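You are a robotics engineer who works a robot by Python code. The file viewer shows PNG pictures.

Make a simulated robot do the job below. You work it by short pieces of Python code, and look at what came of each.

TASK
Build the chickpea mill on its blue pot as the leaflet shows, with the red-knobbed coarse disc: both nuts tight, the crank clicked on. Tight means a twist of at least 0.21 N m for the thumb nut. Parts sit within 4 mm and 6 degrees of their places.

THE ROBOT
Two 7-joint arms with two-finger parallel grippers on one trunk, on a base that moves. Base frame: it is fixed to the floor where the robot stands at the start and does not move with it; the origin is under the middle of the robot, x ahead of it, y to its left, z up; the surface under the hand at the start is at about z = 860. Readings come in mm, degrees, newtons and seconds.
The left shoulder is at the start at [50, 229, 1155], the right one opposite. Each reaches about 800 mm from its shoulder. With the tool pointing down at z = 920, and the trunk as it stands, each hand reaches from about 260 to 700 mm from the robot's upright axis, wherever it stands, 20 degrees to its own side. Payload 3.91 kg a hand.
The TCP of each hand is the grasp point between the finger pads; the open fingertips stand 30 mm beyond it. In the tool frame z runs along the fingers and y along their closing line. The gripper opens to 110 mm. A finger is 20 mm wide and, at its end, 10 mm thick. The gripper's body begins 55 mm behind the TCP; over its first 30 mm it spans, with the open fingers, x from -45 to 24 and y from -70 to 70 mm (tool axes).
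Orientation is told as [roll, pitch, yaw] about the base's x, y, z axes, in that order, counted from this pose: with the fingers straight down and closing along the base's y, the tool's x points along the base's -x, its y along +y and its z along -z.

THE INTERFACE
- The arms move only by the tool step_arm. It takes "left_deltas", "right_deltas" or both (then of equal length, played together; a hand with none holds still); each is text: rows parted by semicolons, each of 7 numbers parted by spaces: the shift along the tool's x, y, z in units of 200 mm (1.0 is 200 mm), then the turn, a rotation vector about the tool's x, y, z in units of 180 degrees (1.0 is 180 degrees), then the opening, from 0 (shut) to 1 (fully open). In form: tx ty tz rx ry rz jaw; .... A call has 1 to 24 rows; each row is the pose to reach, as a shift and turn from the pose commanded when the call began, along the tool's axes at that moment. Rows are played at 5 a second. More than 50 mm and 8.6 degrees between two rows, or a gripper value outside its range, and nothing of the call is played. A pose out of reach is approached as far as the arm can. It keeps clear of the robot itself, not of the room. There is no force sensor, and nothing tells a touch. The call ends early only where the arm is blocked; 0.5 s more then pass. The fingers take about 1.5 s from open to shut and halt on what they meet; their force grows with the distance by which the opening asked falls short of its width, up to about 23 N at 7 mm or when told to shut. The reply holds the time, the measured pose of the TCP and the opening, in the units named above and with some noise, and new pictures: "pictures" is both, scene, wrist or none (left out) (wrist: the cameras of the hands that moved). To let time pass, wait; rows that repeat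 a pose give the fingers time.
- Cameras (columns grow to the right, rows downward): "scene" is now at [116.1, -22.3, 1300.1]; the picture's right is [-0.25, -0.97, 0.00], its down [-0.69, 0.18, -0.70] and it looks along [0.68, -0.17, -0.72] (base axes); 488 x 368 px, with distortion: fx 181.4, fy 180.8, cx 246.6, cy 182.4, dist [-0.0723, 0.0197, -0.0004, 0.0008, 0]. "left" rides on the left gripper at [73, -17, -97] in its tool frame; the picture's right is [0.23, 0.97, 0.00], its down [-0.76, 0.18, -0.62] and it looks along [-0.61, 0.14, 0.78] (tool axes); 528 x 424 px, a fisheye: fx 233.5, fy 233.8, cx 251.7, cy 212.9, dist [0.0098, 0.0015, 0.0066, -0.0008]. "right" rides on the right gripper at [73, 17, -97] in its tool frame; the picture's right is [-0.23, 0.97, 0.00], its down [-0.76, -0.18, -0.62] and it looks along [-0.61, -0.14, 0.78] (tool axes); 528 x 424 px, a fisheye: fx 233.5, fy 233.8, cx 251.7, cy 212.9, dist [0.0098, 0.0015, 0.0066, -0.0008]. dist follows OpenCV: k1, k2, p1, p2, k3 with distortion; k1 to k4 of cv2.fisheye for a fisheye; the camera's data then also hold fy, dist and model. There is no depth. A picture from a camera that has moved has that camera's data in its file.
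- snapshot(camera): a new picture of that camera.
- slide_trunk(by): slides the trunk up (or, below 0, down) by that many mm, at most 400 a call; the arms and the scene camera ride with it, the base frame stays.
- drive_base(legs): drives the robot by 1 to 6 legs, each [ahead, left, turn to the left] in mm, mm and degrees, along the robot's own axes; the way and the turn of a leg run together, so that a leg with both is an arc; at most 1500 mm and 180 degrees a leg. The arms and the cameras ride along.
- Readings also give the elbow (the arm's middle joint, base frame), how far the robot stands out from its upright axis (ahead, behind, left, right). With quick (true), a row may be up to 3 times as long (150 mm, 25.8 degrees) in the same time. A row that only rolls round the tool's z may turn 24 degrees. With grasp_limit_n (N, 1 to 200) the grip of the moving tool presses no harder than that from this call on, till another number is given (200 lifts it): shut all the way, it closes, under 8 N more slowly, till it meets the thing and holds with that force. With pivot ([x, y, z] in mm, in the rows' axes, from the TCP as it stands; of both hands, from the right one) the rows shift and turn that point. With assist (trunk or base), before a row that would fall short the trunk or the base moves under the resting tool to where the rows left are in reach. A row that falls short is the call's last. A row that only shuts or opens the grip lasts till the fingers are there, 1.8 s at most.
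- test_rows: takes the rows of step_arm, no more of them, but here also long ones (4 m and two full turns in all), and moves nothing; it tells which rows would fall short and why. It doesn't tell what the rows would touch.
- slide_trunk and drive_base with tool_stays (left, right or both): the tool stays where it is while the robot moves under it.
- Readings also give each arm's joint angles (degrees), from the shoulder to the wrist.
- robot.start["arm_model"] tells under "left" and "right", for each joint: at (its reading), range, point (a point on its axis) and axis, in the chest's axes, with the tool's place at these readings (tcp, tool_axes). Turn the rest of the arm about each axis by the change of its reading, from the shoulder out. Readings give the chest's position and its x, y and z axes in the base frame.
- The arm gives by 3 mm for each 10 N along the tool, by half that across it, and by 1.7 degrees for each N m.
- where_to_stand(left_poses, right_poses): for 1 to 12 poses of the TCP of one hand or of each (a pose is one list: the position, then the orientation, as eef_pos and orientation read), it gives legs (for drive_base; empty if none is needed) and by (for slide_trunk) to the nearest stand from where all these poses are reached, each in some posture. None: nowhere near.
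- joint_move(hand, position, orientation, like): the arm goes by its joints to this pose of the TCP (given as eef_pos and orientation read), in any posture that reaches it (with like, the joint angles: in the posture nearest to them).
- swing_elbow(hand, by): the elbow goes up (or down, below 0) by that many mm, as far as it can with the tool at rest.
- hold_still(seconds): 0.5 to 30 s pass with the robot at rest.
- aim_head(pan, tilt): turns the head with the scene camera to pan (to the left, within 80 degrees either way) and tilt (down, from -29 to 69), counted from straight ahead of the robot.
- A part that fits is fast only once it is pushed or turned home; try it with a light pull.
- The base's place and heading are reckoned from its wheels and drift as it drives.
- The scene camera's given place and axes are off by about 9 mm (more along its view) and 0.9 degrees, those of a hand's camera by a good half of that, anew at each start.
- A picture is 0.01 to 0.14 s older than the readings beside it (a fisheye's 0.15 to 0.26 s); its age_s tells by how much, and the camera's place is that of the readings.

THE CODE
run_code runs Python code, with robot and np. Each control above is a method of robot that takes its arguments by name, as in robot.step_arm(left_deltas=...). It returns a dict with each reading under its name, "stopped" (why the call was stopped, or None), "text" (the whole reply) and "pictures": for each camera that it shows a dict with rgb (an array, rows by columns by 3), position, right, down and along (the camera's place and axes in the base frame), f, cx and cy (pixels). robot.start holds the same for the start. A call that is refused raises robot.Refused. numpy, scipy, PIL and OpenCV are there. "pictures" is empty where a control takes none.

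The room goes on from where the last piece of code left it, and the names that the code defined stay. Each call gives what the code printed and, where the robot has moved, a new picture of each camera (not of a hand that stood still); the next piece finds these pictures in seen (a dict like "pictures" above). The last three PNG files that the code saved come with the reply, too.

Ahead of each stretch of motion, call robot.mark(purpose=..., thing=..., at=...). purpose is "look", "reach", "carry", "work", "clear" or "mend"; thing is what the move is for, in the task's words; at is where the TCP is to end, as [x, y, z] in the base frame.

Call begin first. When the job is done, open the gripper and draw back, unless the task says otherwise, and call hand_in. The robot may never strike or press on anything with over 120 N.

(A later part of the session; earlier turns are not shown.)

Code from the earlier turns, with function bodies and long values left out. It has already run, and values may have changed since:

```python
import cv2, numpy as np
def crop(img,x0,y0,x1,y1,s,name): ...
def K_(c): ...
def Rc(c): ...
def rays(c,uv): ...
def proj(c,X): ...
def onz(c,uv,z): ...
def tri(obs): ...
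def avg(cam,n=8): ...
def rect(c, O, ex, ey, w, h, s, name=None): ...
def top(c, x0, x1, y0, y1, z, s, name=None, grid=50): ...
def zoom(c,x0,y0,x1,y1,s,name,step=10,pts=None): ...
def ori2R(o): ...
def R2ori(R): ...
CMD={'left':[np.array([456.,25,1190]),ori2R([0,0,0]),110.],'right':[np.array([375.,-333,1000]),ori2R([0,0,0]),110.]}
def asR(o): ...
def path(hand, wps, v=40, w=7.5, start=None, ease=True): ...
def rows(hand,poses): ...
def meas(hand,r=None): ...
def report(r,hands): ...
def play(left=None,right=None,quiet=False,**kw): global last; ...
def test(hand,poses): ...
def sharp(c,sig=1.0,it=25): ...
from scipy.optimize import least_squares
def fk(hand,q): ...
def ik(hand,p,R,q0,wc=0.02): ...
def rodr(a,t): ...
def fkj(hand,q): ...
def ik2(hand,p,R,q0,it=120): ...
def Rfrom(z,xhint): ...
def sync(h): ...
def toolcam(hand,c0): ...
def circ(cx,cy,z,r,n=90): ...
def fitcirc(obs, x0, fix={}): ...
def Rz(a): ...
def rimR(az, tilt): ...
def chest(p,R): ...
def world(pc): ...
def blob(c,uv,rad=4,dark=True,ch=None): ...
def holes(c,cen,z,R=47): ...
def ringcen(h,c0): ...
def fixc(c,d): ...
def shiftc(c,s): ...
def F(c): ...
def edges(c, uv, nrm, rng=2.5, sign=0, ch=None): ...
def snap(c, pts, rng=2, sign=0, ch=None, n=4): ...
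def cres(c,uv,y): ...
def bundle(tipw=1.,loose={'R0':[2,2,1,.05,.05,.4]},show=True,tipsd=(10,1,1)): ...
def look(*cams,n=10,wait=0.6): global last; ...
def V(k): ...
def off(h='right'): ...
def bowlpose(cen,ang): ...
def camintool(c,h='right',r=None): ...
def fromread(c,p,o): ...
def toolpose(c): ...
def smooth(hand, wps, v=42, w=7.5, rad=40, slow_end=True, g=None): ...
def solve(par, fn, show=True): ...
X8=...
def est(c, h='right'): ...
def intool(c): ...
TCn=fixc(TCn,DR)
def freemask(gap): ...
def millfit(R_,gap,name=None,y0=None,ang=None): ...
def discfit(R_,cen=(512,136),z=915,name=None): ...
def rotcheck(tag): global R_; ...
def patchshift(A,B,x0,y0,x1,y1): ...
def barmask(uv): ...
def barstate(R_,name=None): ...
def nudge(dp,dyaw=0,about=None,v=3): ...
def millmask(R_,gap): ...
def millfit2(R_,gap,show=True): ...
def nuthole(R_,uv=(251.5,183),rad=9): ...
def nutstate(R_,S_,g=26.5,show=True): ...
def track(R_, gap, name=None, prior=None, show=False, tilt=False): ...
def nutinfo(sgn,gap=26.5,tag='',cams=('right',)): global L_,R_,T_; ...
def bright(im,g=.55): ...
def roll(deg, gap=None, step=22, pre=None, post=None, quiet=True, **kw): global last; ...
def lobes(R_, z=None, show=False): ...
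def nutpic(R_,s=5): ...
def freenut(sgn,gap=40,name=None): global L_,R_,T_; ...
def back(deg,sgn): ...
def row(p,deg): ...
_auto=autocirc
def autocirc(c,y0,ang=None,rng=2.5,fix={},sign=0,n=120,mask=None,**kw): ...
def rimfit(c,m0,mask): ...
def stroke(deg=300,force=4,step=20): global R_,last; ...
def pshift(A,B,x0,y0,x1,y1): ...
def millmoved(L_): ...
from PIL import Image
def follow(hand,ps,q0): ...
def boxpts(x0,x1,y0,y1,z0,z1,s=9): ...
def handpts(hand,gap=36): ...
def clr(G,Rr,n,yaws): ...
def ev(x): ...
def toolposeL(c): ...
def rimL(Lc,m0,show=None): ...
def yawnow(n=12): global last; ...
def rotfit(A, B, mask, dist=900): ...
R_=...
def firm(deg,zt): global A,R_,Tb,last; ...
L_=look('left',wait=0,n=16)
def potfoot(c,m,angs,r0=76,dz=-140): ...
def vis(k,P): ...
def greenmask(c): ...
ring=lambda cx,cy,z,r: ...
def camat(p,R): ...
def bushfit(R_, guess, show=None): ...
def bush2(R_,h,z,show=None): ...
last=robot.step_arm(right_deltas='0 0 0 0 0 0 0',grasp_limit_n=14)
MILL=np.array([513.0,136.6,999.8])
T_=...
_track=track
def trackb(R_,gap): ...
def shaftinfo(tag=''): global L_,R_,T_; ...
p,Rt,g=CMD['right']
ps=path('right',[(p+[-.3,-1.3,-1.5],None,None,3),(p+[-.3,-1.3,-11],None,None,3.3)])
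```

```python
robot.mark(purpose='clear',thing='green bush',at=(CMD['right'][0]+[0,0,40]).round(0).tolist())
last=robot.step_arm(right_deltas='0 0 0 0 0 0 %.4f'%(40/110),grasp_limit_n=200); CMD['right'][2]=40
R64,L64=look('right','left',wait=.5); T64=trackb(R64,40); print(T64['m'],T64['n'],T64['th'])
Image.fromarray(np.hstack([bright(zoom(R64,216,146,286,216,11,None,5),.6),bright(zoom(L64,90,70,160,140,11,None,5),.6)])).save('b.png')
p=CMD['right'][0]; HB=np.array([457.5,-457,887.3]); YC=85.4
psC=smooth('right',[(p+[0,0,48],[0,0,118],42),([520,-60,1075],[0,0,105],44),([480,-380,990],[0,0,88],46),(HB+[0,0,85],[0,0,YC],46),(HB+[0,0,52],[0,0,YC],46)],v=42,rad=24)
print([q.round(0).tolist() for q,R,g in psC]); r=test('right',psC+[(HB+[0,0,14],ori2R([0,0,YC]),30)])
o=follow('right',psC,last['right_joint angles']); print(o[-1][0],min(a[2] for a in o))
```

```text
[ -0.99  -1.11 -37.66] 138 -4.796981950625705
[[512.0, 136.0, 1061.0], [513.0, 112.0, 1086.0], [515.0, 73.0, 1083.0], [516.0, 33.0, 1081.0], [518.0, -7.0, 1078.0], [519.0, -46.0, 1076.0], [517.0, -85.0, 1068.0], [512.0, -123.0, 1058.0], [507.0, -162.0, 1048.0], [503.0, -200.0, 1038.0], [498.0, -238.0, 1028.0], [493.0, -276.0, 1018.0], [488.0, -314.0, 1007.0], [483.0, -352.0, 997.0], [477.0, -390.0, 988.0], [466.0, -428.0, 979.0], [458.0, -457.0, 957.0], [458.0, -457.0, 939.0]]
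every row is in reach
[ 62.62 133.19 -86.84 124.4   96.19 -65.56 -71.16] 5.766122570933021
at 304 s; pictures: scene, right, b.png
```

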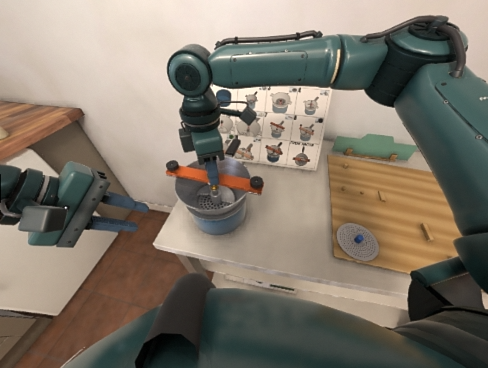

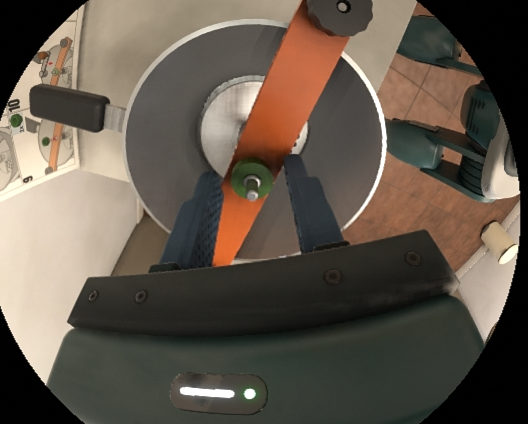

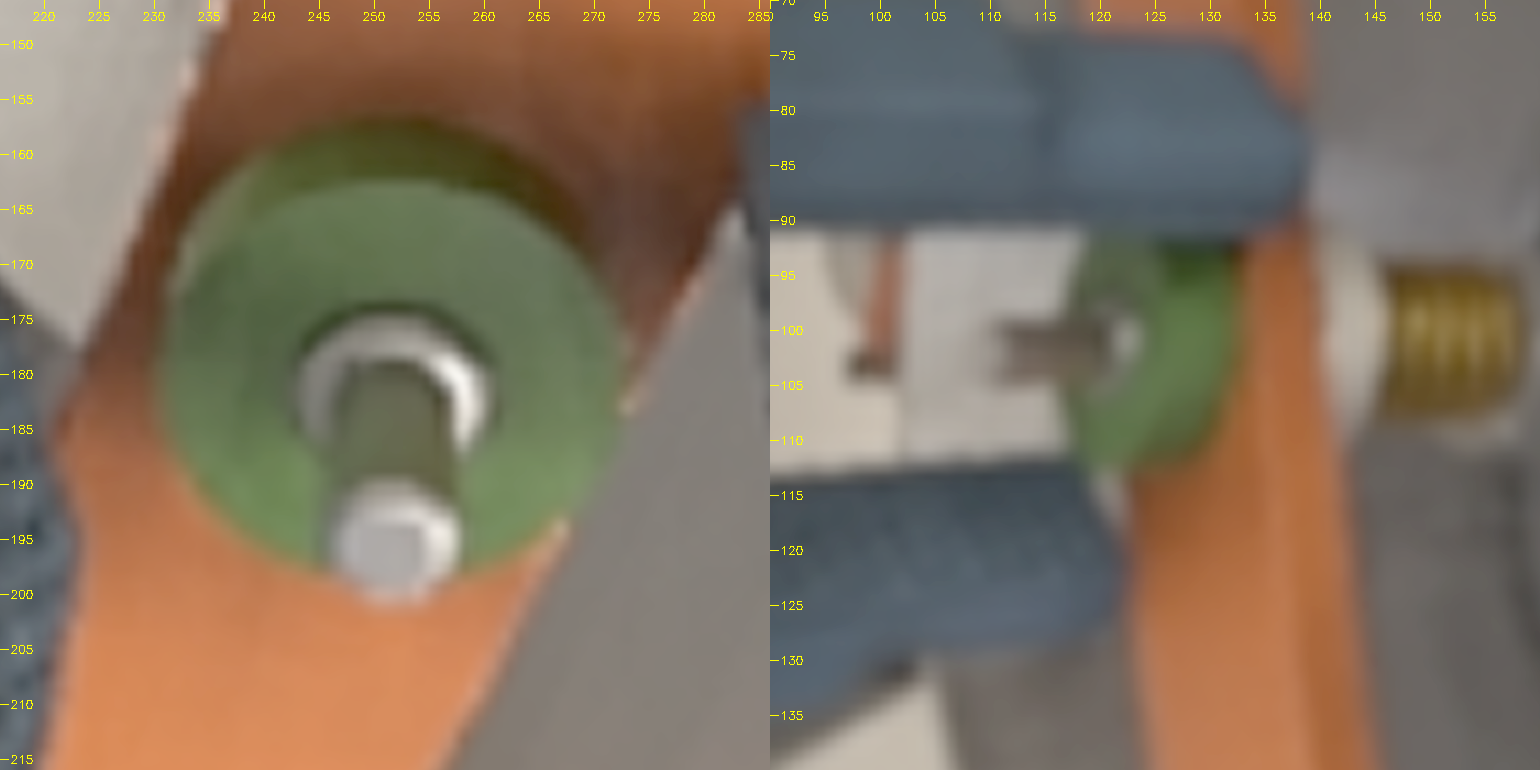

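```python
m=T64['m']; print('tip in rim frame',onz(T64['c'],[[251.3,195.7]],m[2]+29.3)[0]-m,'shoulder',onz(T64['c'],[[251.6,181.6]],m[2]+15.5)[0]-m)
Ach=np.array(last['chest axes']).T; print([ (Ach@a[3]+last['chest position']).round(0).tolist() for a in o[::4]+o[-1:]])
robot.mark(purpose='reach',thing='crank',at=[457,-457,902])
play(right=psC)
R65=look('right'); print(last['right_elbow'])
zoom(R65,150,20,370,220,6,'r.png',10)
```

```text
tip in rim frame [ 0.76  1.08 29.3 ] shoulder [ 0.87  0.55 15.5 ]
[[543.0, -163.0, 1250.0], [532.0, -307.0, 1252.0], [449.0, -452.0, 1189.0], [272.0, -523.0, 1193.0], [178.0, -504.0, 1248.0], [187.0, -505.0, 1251.0]]
right pos [ 455.2 -456.5  935.3] ori [-0.2  0.2 85.4] gap 45.5 err [-2.3  0.5 -4. ] [-0.22 -0.18  0.  ] j [ 100.6  135.3 -101.3  124.9   81.5  -91.1  -71.3] t 307.7
[160.2, -509.1, 1121.0]
at 308 s; pictures: scene, right, r.png
```

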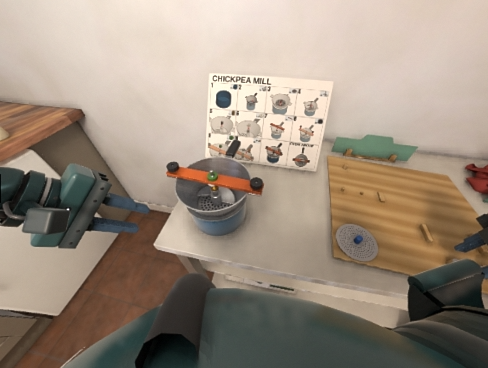

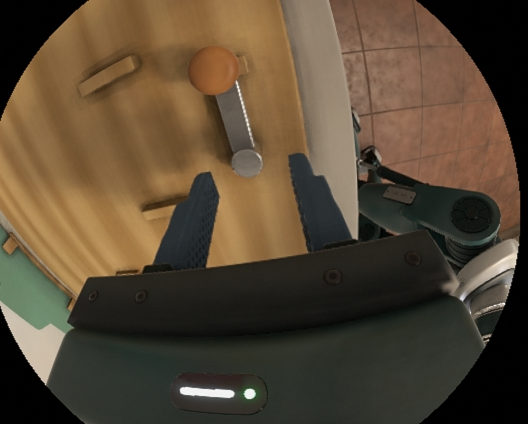

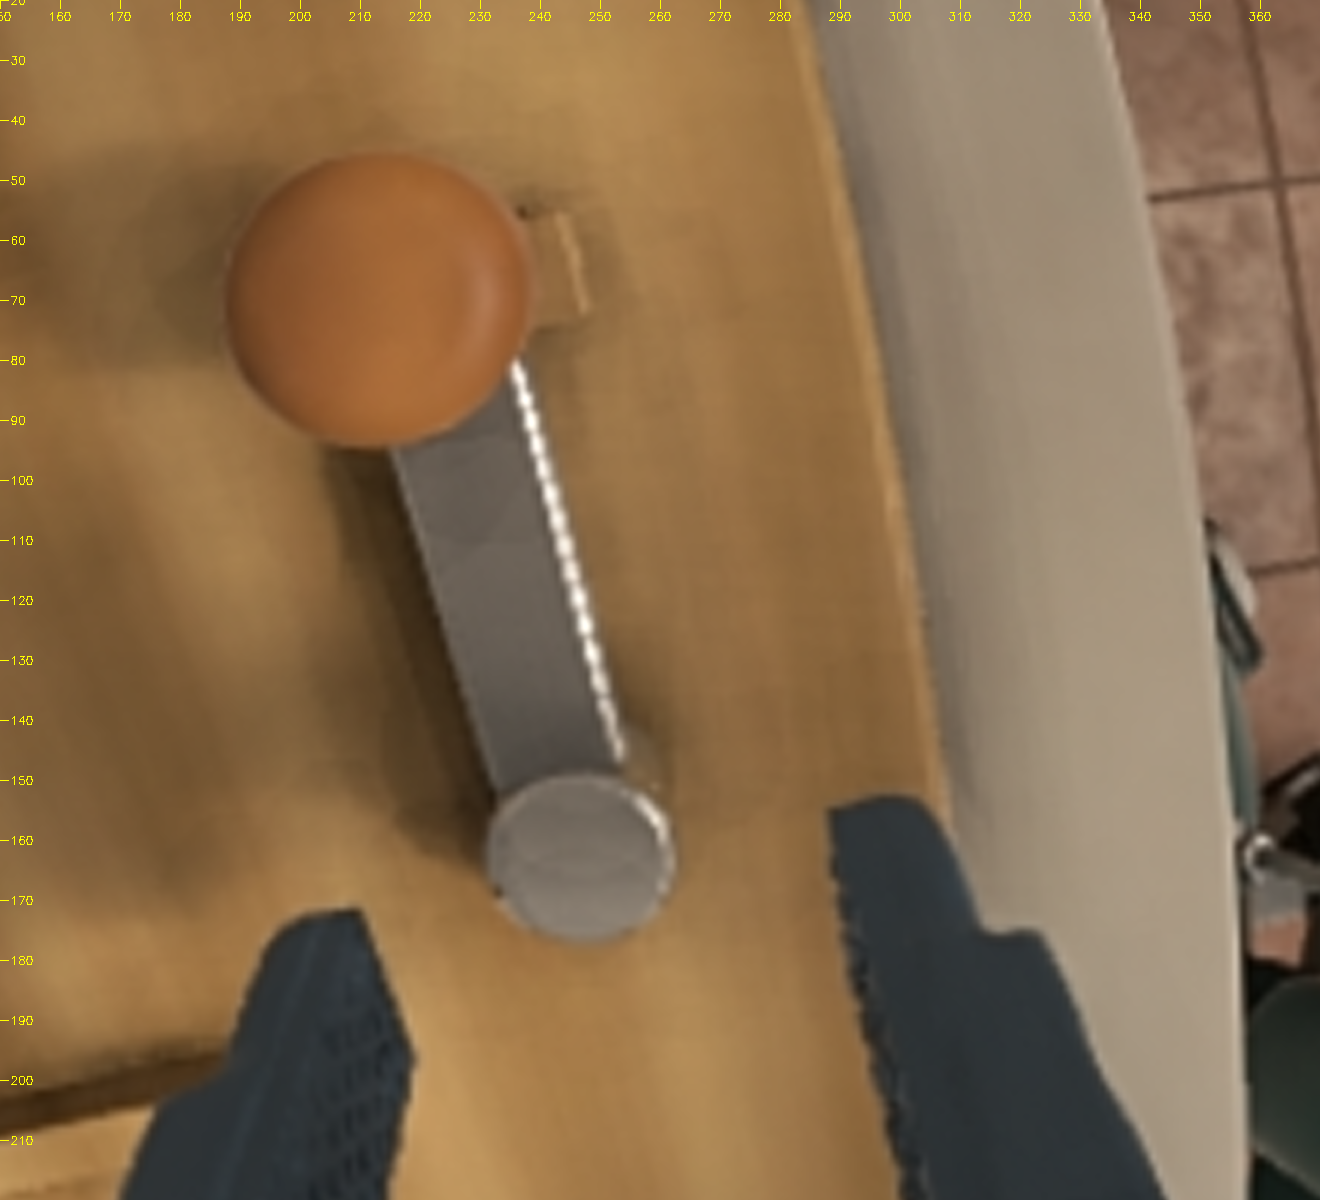

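```python
FL=np.diag([-1.,1,-1])
def upcam(R_):
    c2=dict(R_); c2['position']=FL@TCn['position']; c2['right'],c2['down'],c2['along']=(FL@Rc(TCn)).T; return c2
def hubfit(R_,h,z,show=None,ang=None,RH_=10.86):
    c2=upcam(R_); g=onz(c2,[h],-z)[0]
    y,e,r=_auto(c2,[*g,RH_],ang,2.2,{2:g[2]},0,72,minc=4)
    y3,e3,r3=_auto(c2,[*y[:3],RH_],ang,1.5,{3:RH_},0,72,minc=4)
    if show: Image.fromarray(bright(zoom(R_,h[0]-50,h[1]-55,h[0]+50,h[1]+35,11,None,10,e3),.7)).save(show)
    f=lambda y:np.r_[FL@y[:3],y[3]]
    print('hub in tool: at z',f(y),'by size',f(y3),round(r3,2),len(e3)); return f(y),f(y3)
pt=est(R65); print(pt,toolpose(R65)[0])
h1,h2=hubfit(R65,[247,163],pt[2]-887.3,'b.png')
c=intool(R65); A_=onz(c,[[215,95],[232.5,151],[237,81],[254,146]],pt[2]-884.5); print(A_,np.degrees(np.arctan2(*(A_[0]-A_[1])[[1,0]])),np.degrees(np.arctan2(*(A_[2]-A_[3])[[1,0]])))
print('knob',onz(c,[[213,70]],pt[2]-915))
```

```text
[ 456.52 -455.83  935.14] [ 457.46 -455.52  934.9 ]
hub in tool: at z [ 0.51 -3.24 47.84 10.61] by size [-1.05 -3.7  51.09 10.86] 0.19 71
[[ 49.97 -11.31  50.64]
 [ 10.31 -10.77  50.64]
 [ 55.05   3.86  50.64]
 [ 10.57   4.12  50.64]] -0.7758842513856004 -0.3354888631225924
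knob [[66.12 -2.88 20.14]]
at 308 s; pictures: b.png
```

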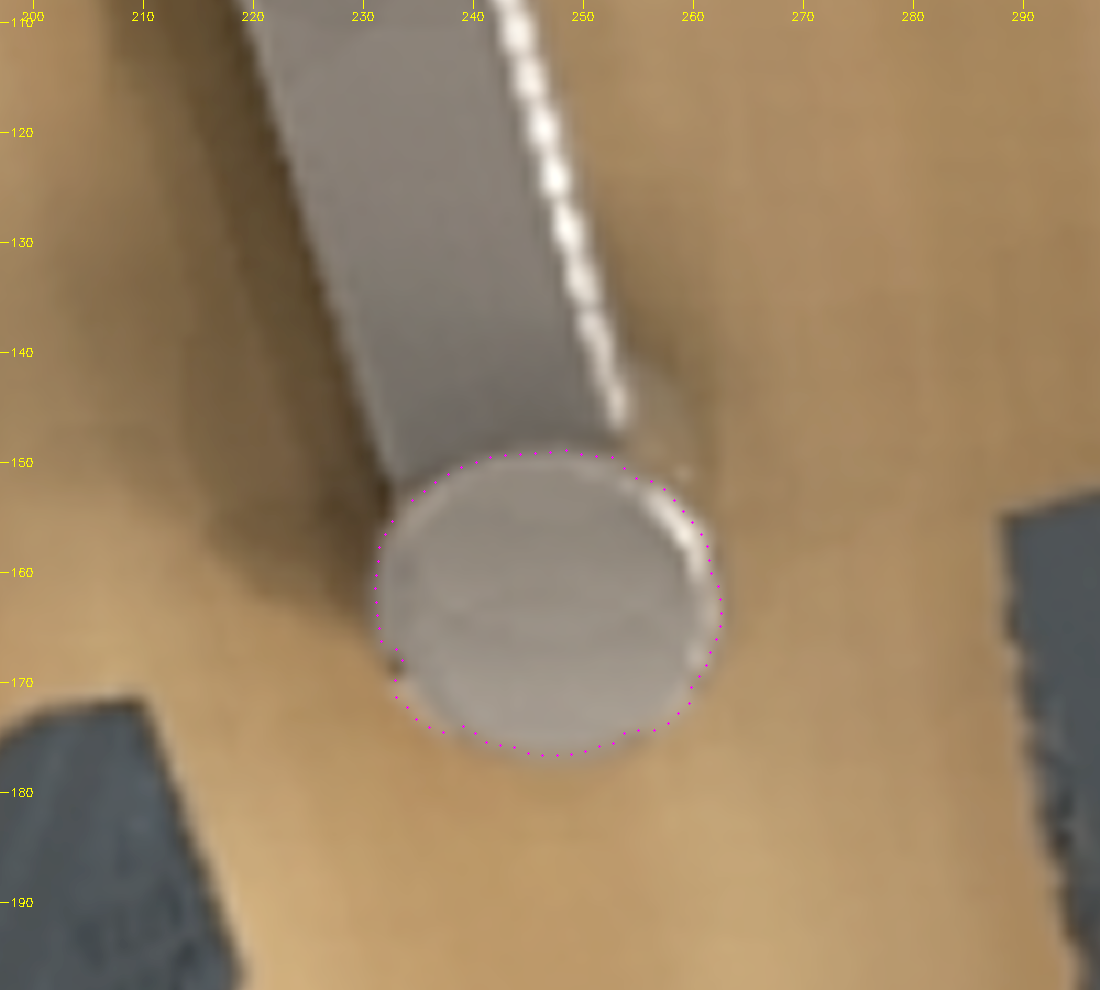

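```python
Rt=CMD['right'][1]; p=CMD['right'][0]
play(right=path('right',[(p+Rt@[0,-3.2,14],None,40,14),(p+Rt@[0,-3.2,33.5],None,34,10)]))
R66=look('right'); pt=est(R66); print(pt,toolpose(R66)[0])
uv=proj(intool(R66),[[0,0,15]])[0]; print(uv)
h1,h2=hubfit(R66,uv,pt[2]-887.3,'b.png')
```

```text
right pos [ 458.2 -455.1  901.8] ori [-0.1  0.3 85.4] gap 34.0 err [-2.49  2.16 -4.  ] [-0.31 -0.08  0.  ] j [ 101.3  134.4 -107.9  123.3   77.9  -86.2  -71.1] t 309.5
[ 458.2  -456.3   901.89] [ 458.2  -457.04  902.02]
[250.99 188.94]
hub in tool: at z [ 1.06 -0.37 14.59 10.69] by size [-0.03 -0.63 16.32 10.86] 0.22 59
at 310 s; pictures: scene, right, b.png
```

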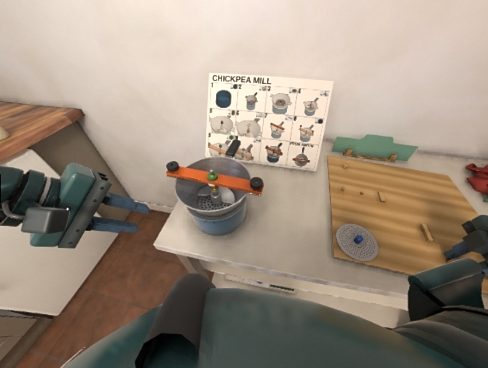

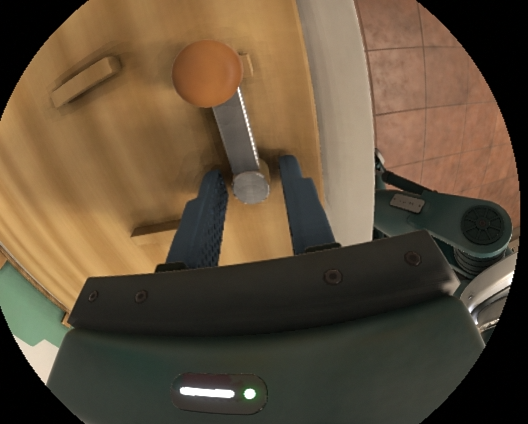

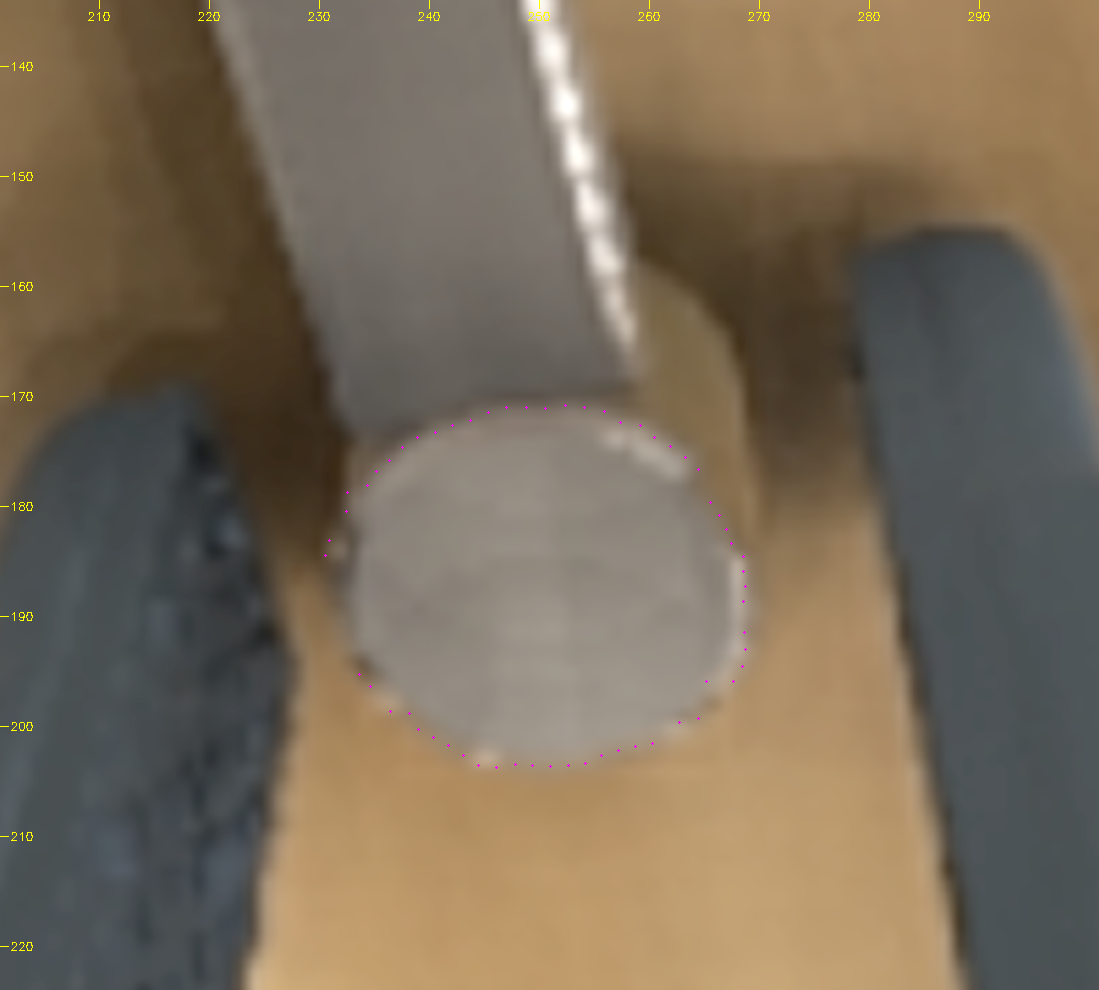

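```python
last=robot.step_arm(right_deltas='0 0 0 0 0 0 0',grasp_limit_n=200); CMD['right'][2]=0
R67=look('right',n=14); report(last,['right']); pt=est(R67)
h1,h2=hubfit(R67,[251,188],15,'b.png')
p=CMD['right'][0]; HOV=np.array([513.3,137.6,1078.])
ps=smooth('right',[(p+[0,0,55],None,None),([490,-250,1030],None,None),([508,-30,1084],None,None),(HOV+[0,-25,4],None,None),(HOV,[0,0,85.2],None)],v=38,rad=26)
print([q.round(0).tolist() for q,R,g in ps]); r=test('right',ps)
```

```text
right pos [ 458.2 -455.1  901.7] ori [-0.1  0.3 85.4] gap 21.2 err [-2.49  2.16 -4.1 ] [-0.31 -0.08  0.  ] j [ 101.3  134.4 -107.9  123.3   77.8  -86.2  -71.1] t 311.2
hub in tool: at z [ 0.79  0.19 15.   10.82] by size [ 0.55  0.12 15.41 10.86] 0.25 62
[[461.0, -457.0, 926.0], [462.0, -447.0, 960.0], [467.0, -414.0, 975.0], [472.0, -380.0, 987.0], [477.0, -345.0, 998.0], [481.0, -310.0, 1010.0], [486.0, -276.0, 1021.0], [491.0, -241.0, 1032.0], [494.0, -205.0, 1041.0], [497.0, -169.0, 1050.0], [500.0, -134.0, 1059.0], [502.0, -98.0, 1067.0], [505.0, -62.0, 1076.0], [508.0, -26.0, 1083.0], [510.0, 11.0, 1083.0], [511.0, 48.0, 1083.0], [512.0, 84.0, 1082.0], [513.0, 121.0, 1080.0], [513.0, 138.0, 1078.0]]
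every row is in reach
at 311 s; pictures: scene, right, b.png
```

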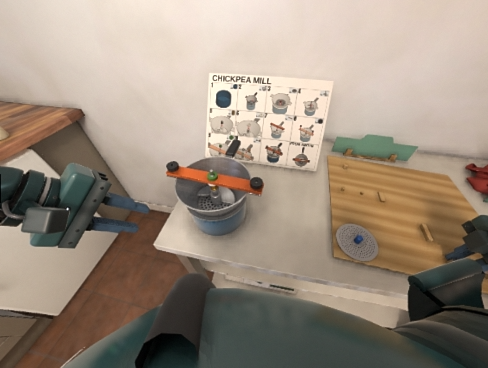

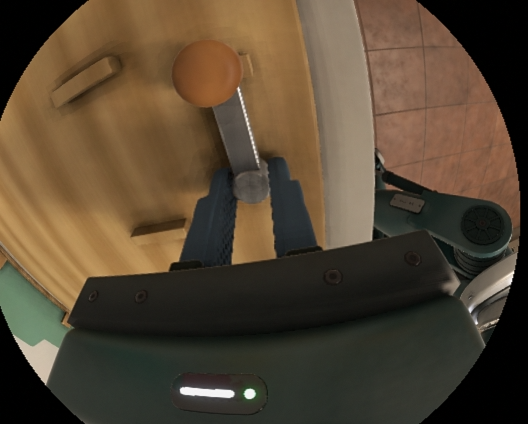

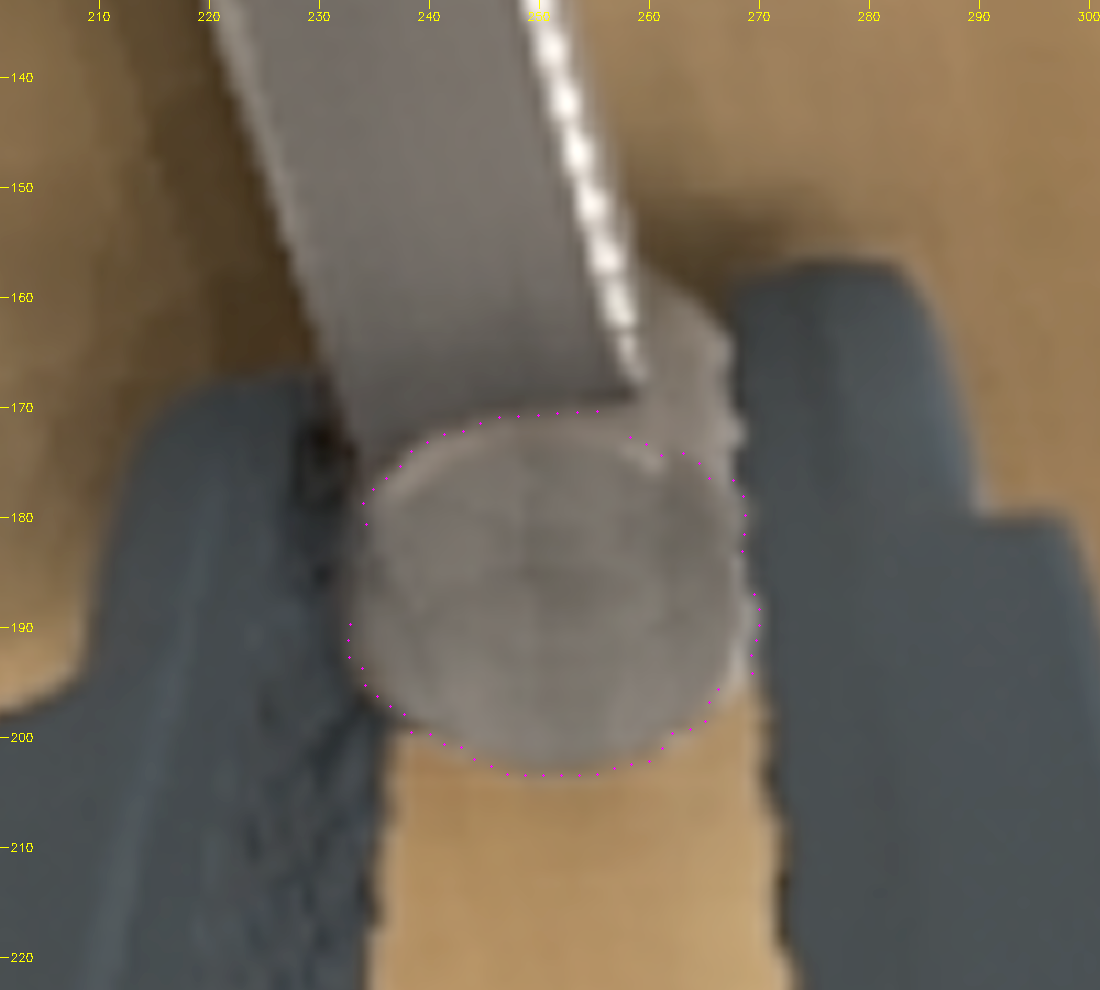

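```python
robot.mark(purpose='carry',thing='crank',at=[513,137,1051])
play(right=ps)
R68,L68=look('right','left',n=14)
print('knob shift',pshift(R67,R68,190,55,225,90),'hub shift',pshift(R67,R68,236,168,266,202))
hubfit(R68,[251,188],15.8)
_fm=freemask
def freemask(gap):
    f=_fm(gap)
    def g(uv):
        d=np.array([251.,188])-np.array([207.,73]); t=np.clip((uv-[207,73])@d/(d@d),0,1); dist=np.linalg.norm(uv-([207,73]+t[:,None]*d),axis=1)
        return f(uv)&(dist>24)&(np.hypot(uv[:,0]-207,uv[:,1]-73)>41)
    return g
T_=trackb(R68,21.2); print(T_['m'],T_['n'],T_['th'],T_['o'])
zoom(R68,100,0,400,260,5,'r.png',20)
Image.fromarray(bright(zoom(L68,60,50,170,140,12,None,5),.6)).save('l.png')
```

```text
right pos [ 514.9  137.2 1075.2] ori [-0.3 -0.2 84.8] gap 21.2 err [ 1.6 -0.4 -2.8] [ 0.17 -0.32 -0.4 ] j [105.3  16.6 -89.9  91.9 104.5 -93.9  14.8] t 315.5
knob shift [np.float64(-4.75), np.float64(-5.0), 0.84] hub shift [np.float64(-0.625), np.float64(0.625), 0.55]
hub in tool: at z [ 0.01 -0.8  15.8  10.74] by size [-0.57 -0.98 16.68 10.86] 0.25 63
[ -3.79  -0.67 -75.99] 147 -4.844337923259797 1.1223909264062923
at 316 s; pictures: scene, right, r.png, l.png
```

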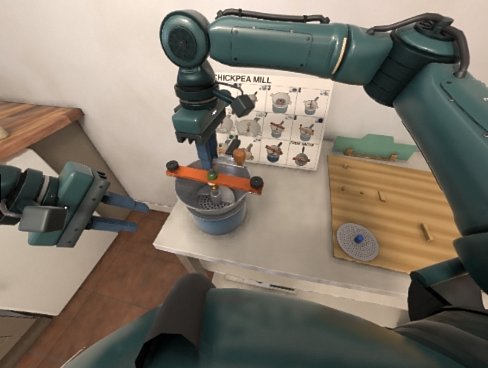

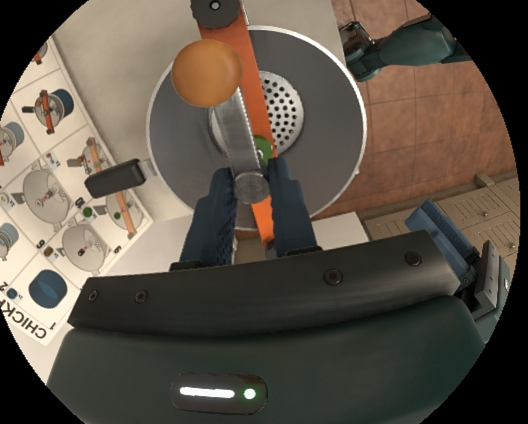

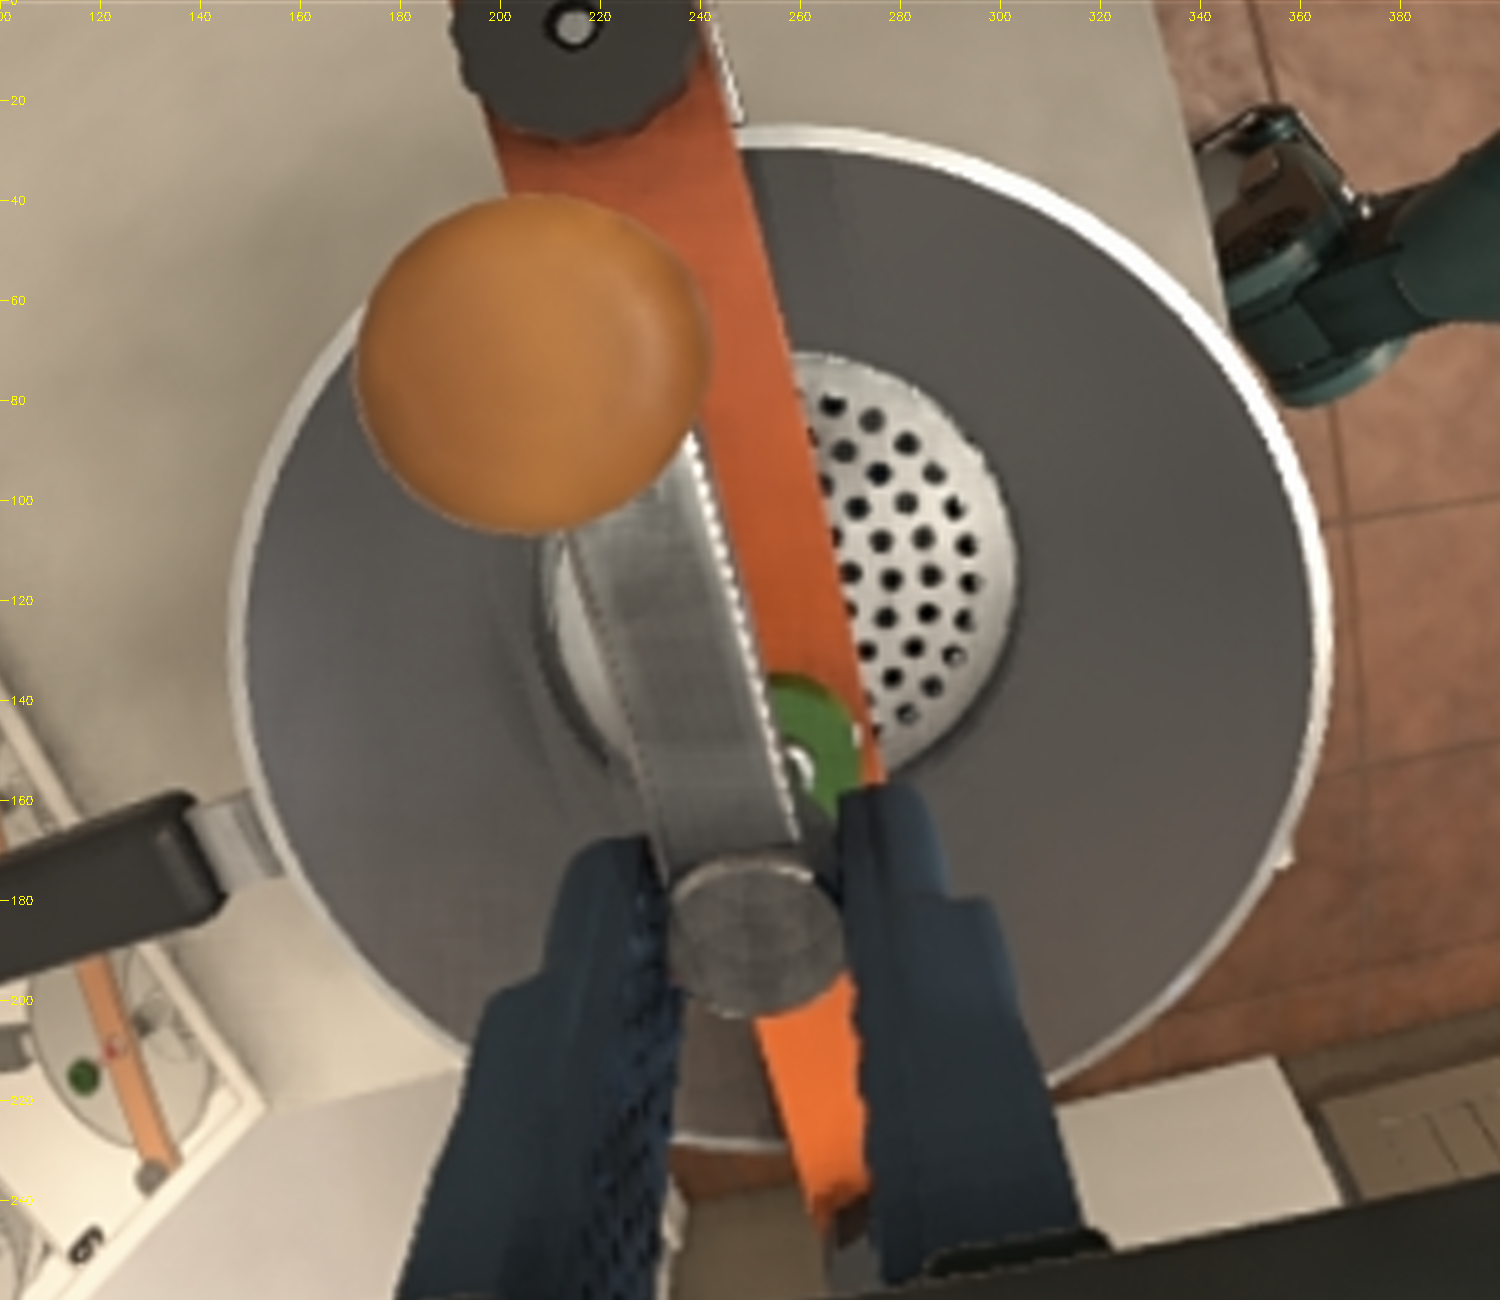

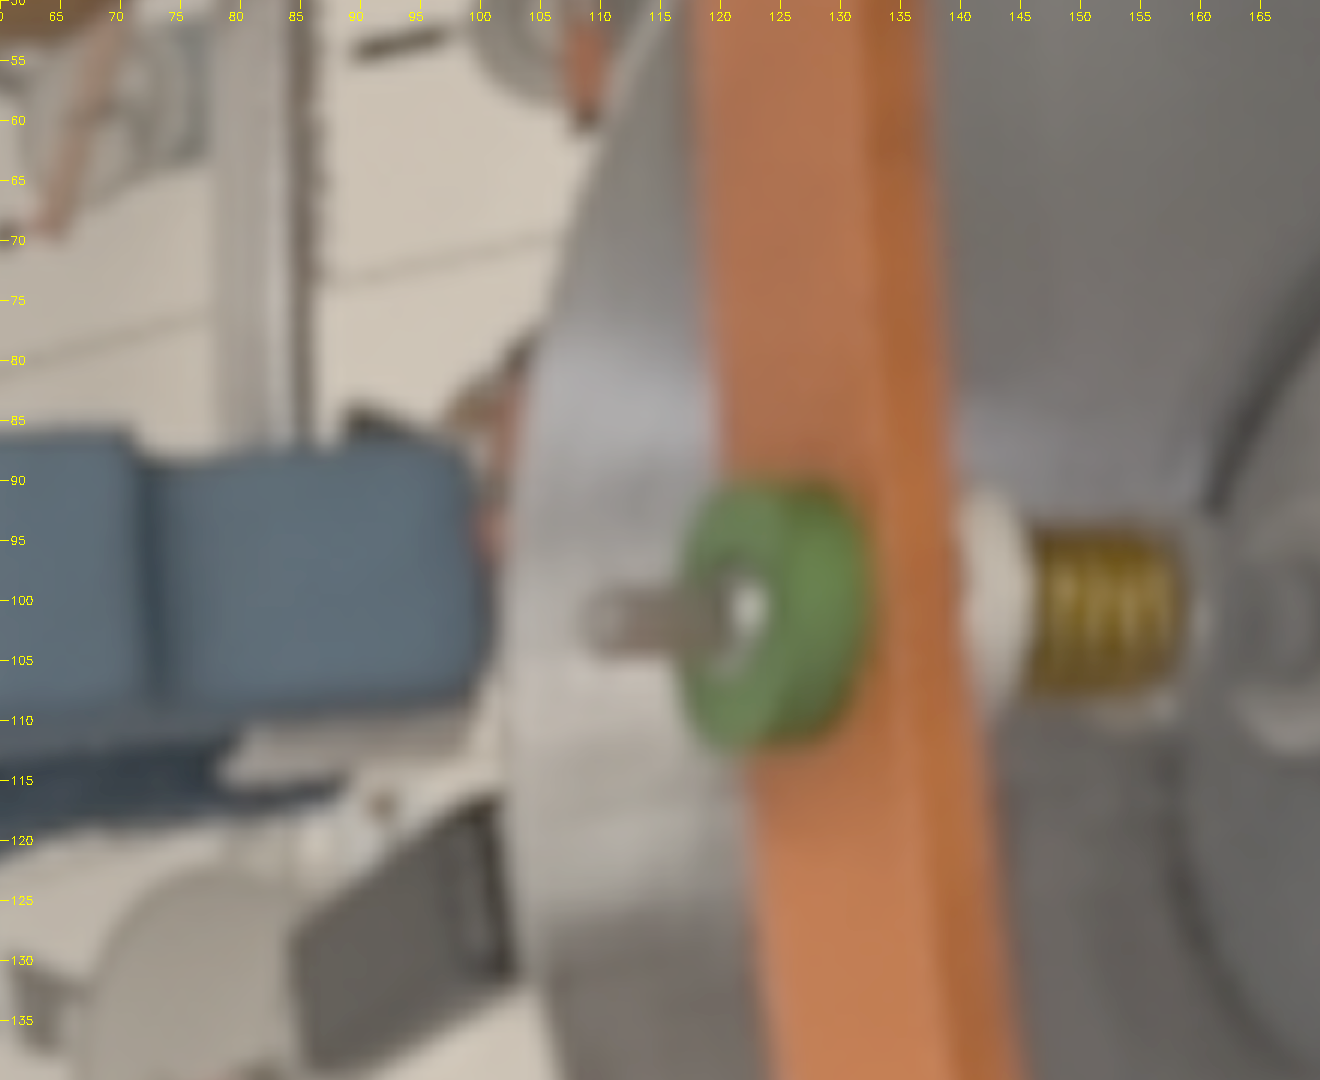

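```python
def knobfit(R_):
    a=np.radians(np.arange(0,360,5.)); v=np.c_[np.cos(a),np.sin(a)]; c0=np.array([207.,73]); r0=34.7
    for it in range(2):
        e,g,ok=edges(R_,c0+v*r0,v,3,0); ok&=g>10
        s=least_squares(lambda x:np.hypot(*(e[ok]-x[:2]).T)-x[2]-x[3]*np.cos(2*a[ok])-x[4]*np.sin(2*a[ok]),[*c0,r0,0,0],loss='cauchy',f_scale=.3); c0,r0=s.x[:2],s.x[2]
    return s.x
print(knobfit(R66),knobfit(R67),knobfit(R68))
ims=[bright(zoom(r,222,150,282,212,12,None,5),.6) for r in (R67,R68)]
Image.fromarray(np.hstack(ims)).save('b.png')
SHF=np.array([.76,1.08,29.3])
def crankinfo(R_,L_,T_,hub=(0.2,0.0),tag=''):
    m=T_['m']; hb=T_['Ru']@np.r_[hub,0]
    print(tag,'n',T_['n'],'tip-hub',(m+SHF-hb)[:2],'TCP over rim %.2f'%-m[2],'hub bottom over tip %.2f'%(-m[2]-35.3-29.3),'bar off %.2f yaw %.2f'%(T_['o'],T_['th']),'knob',knobfit(R_)[:3],'err',meas('right')[0]-CMD['right'][0])
    # overlay in the left picture, tied to the shaft's tip there
    Lc=fixc(L_,X8['dL']); tip=onz(Lc,[[110.6,102.2]],1029.1)[0]; hc=tip-(m+SHF)+hb
    P=np.vstack([ring(hc[0],hc[1],hc[2]-35.3,11),ring(hc[0],hc[1],hc[2]-15.8,11)]+[hc-hb+T_['Ru']@[x,y,z] for x in (-10,10) for y in (-10.6,10.6) for z in (10,20,30)])
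    return bright(zoom(L_,70,75,150,130,14,None,5,proj(Lc,P)),.6)
Image.fromarray(crankinfo(R68,L68,T_)).save('l.png')
```

```text
[206.32  73.26  34.33   0.51  -0.47] [206.11  73.    34.29   0.5   -0.5 ] [206.3   72.59  35.04   0.97  -1.01]
 n 147 tip-hub [-3.02  0.61] TCP over rim 75.99 hub bottom over tip 11.39 bar off 1.12 yaw -4.84 knob [206.3   72.59  35.04] err [ 1.4 -0.6 -2.7]
at 316 s; pictures: b.png, l.png
```

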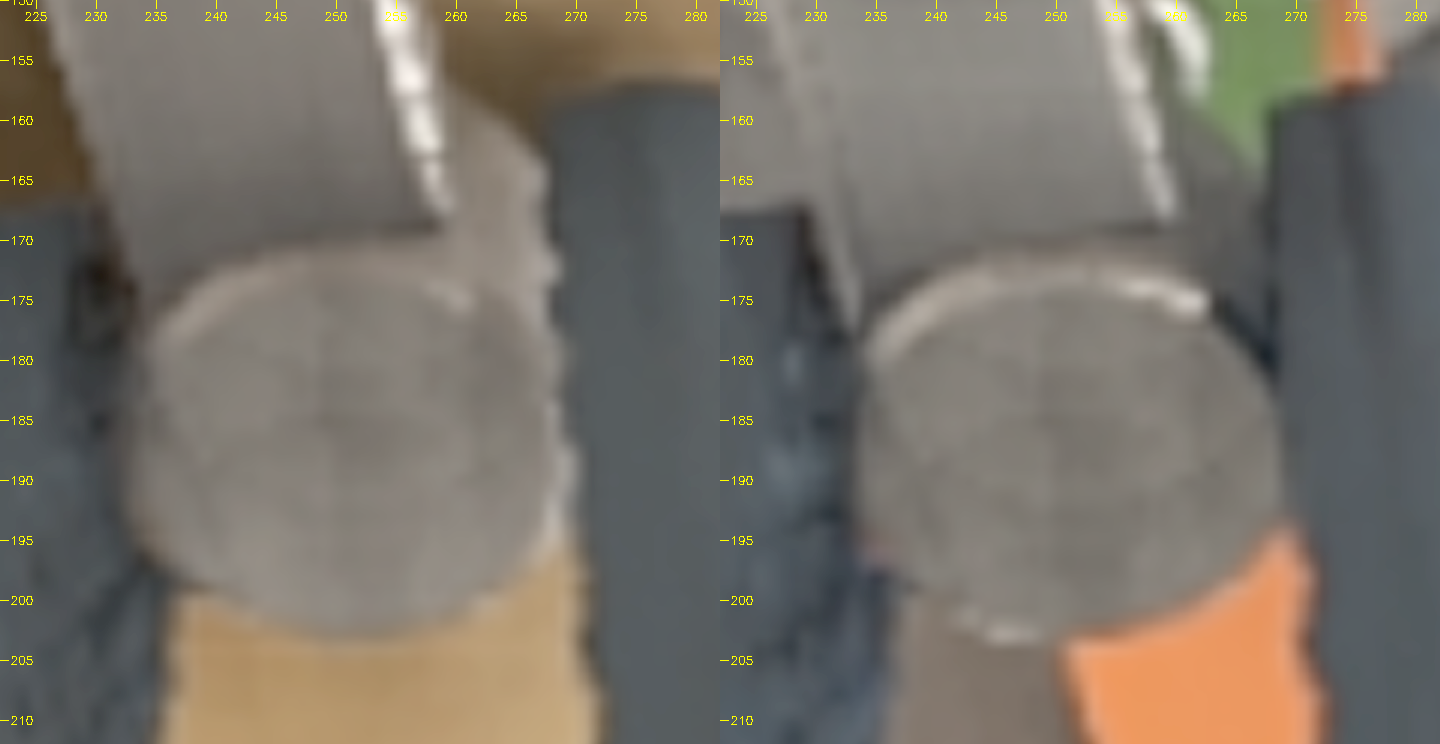

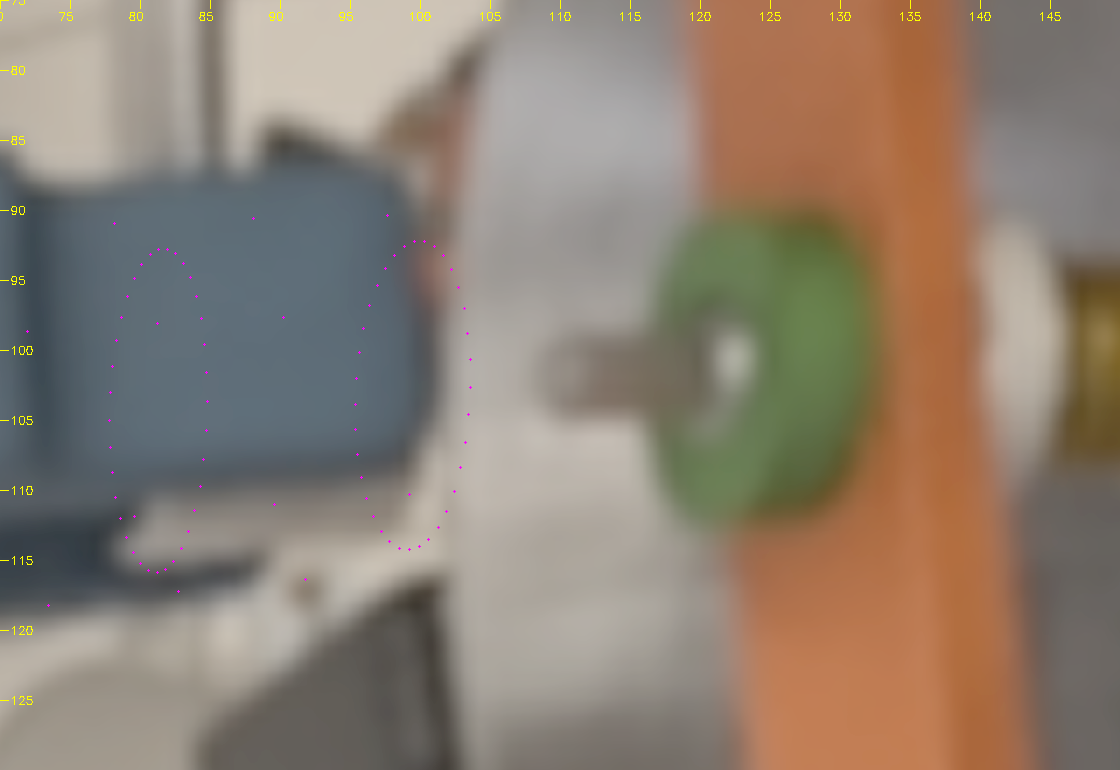

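```python
def cstep(dp,v=5,tag='',R=None):
    global R_,L_,T_
    play(right=path('right',[(CMD['right'][0]+np.array(dp),R,None,v)]),quiet=True)
    R_,L_=look('right','left',wait=.5); T_=trackb(R_,21.2); im=crankinfo(R_,L_,T_,tag=tag); print(last['right_orientation'],last['right_finger_gap'])
    Image.fromarray(np.hstack([im,bright(zoom(R_,226,140,281,210,11,None,5),.6)])).save('l.png')
cstep([-2.6,.5,-9],v=5)
```

```text
n 149 tip-hub [ 0.8  -0.22] TCP over rim 66.44 hub bottom over tip 1.84 bar off 1.24 yaw -4.79 knob [206.14  72.62  35.02] err [ 0.2 -0.4 -2.9]
[-0.3, -0.3, 84.8] 21.2
at 317 s; pictures: scene, right, l.png
```

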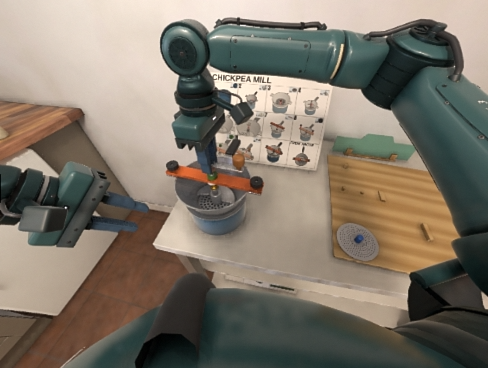

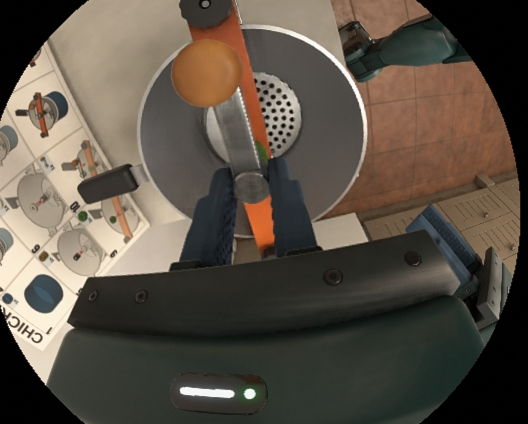

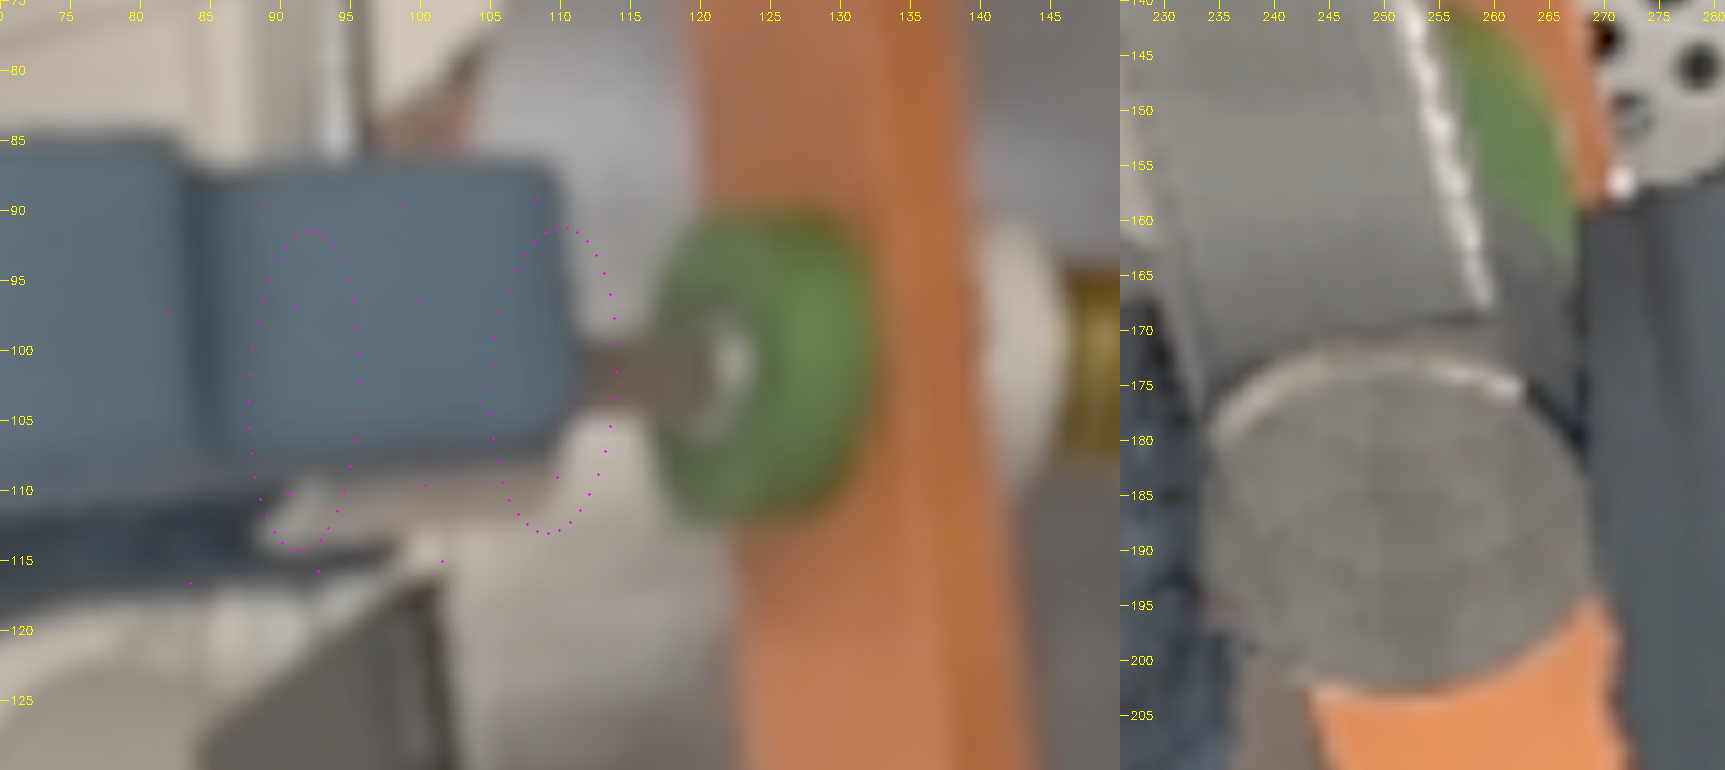

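```python
p=CMD['right'][0]
play(right=path('right',[(p+[.6,-.1,-2],None,None,3),(p+[.6,-.1,-9],None,None,3.5)]),quiet=True)
R_,L_=look('right','left',wait=.5); T_=trackb(R_,21.2); im=crankinfo(R_,L_,T_); print(last['right_orientation'],last['right_finger_gap'])
Image.fromarray(np.hstack([im,bright(zoom(R_,226,140,281,210,11,None,5),.6)])).save('l.png')
```

```text
n 153 tip-hub [-0.33 -0.92] TCP over rim 59.35 hub bottom over tip -5.25 bar off 1.21 yaw -4.89 knob [205.87  72.59  34.95] err [ 1.5  0.  -0.7]
[-0.3, -0.3, 84.8] 21.2
at 319 s; pictures: scene, right, l.png
```

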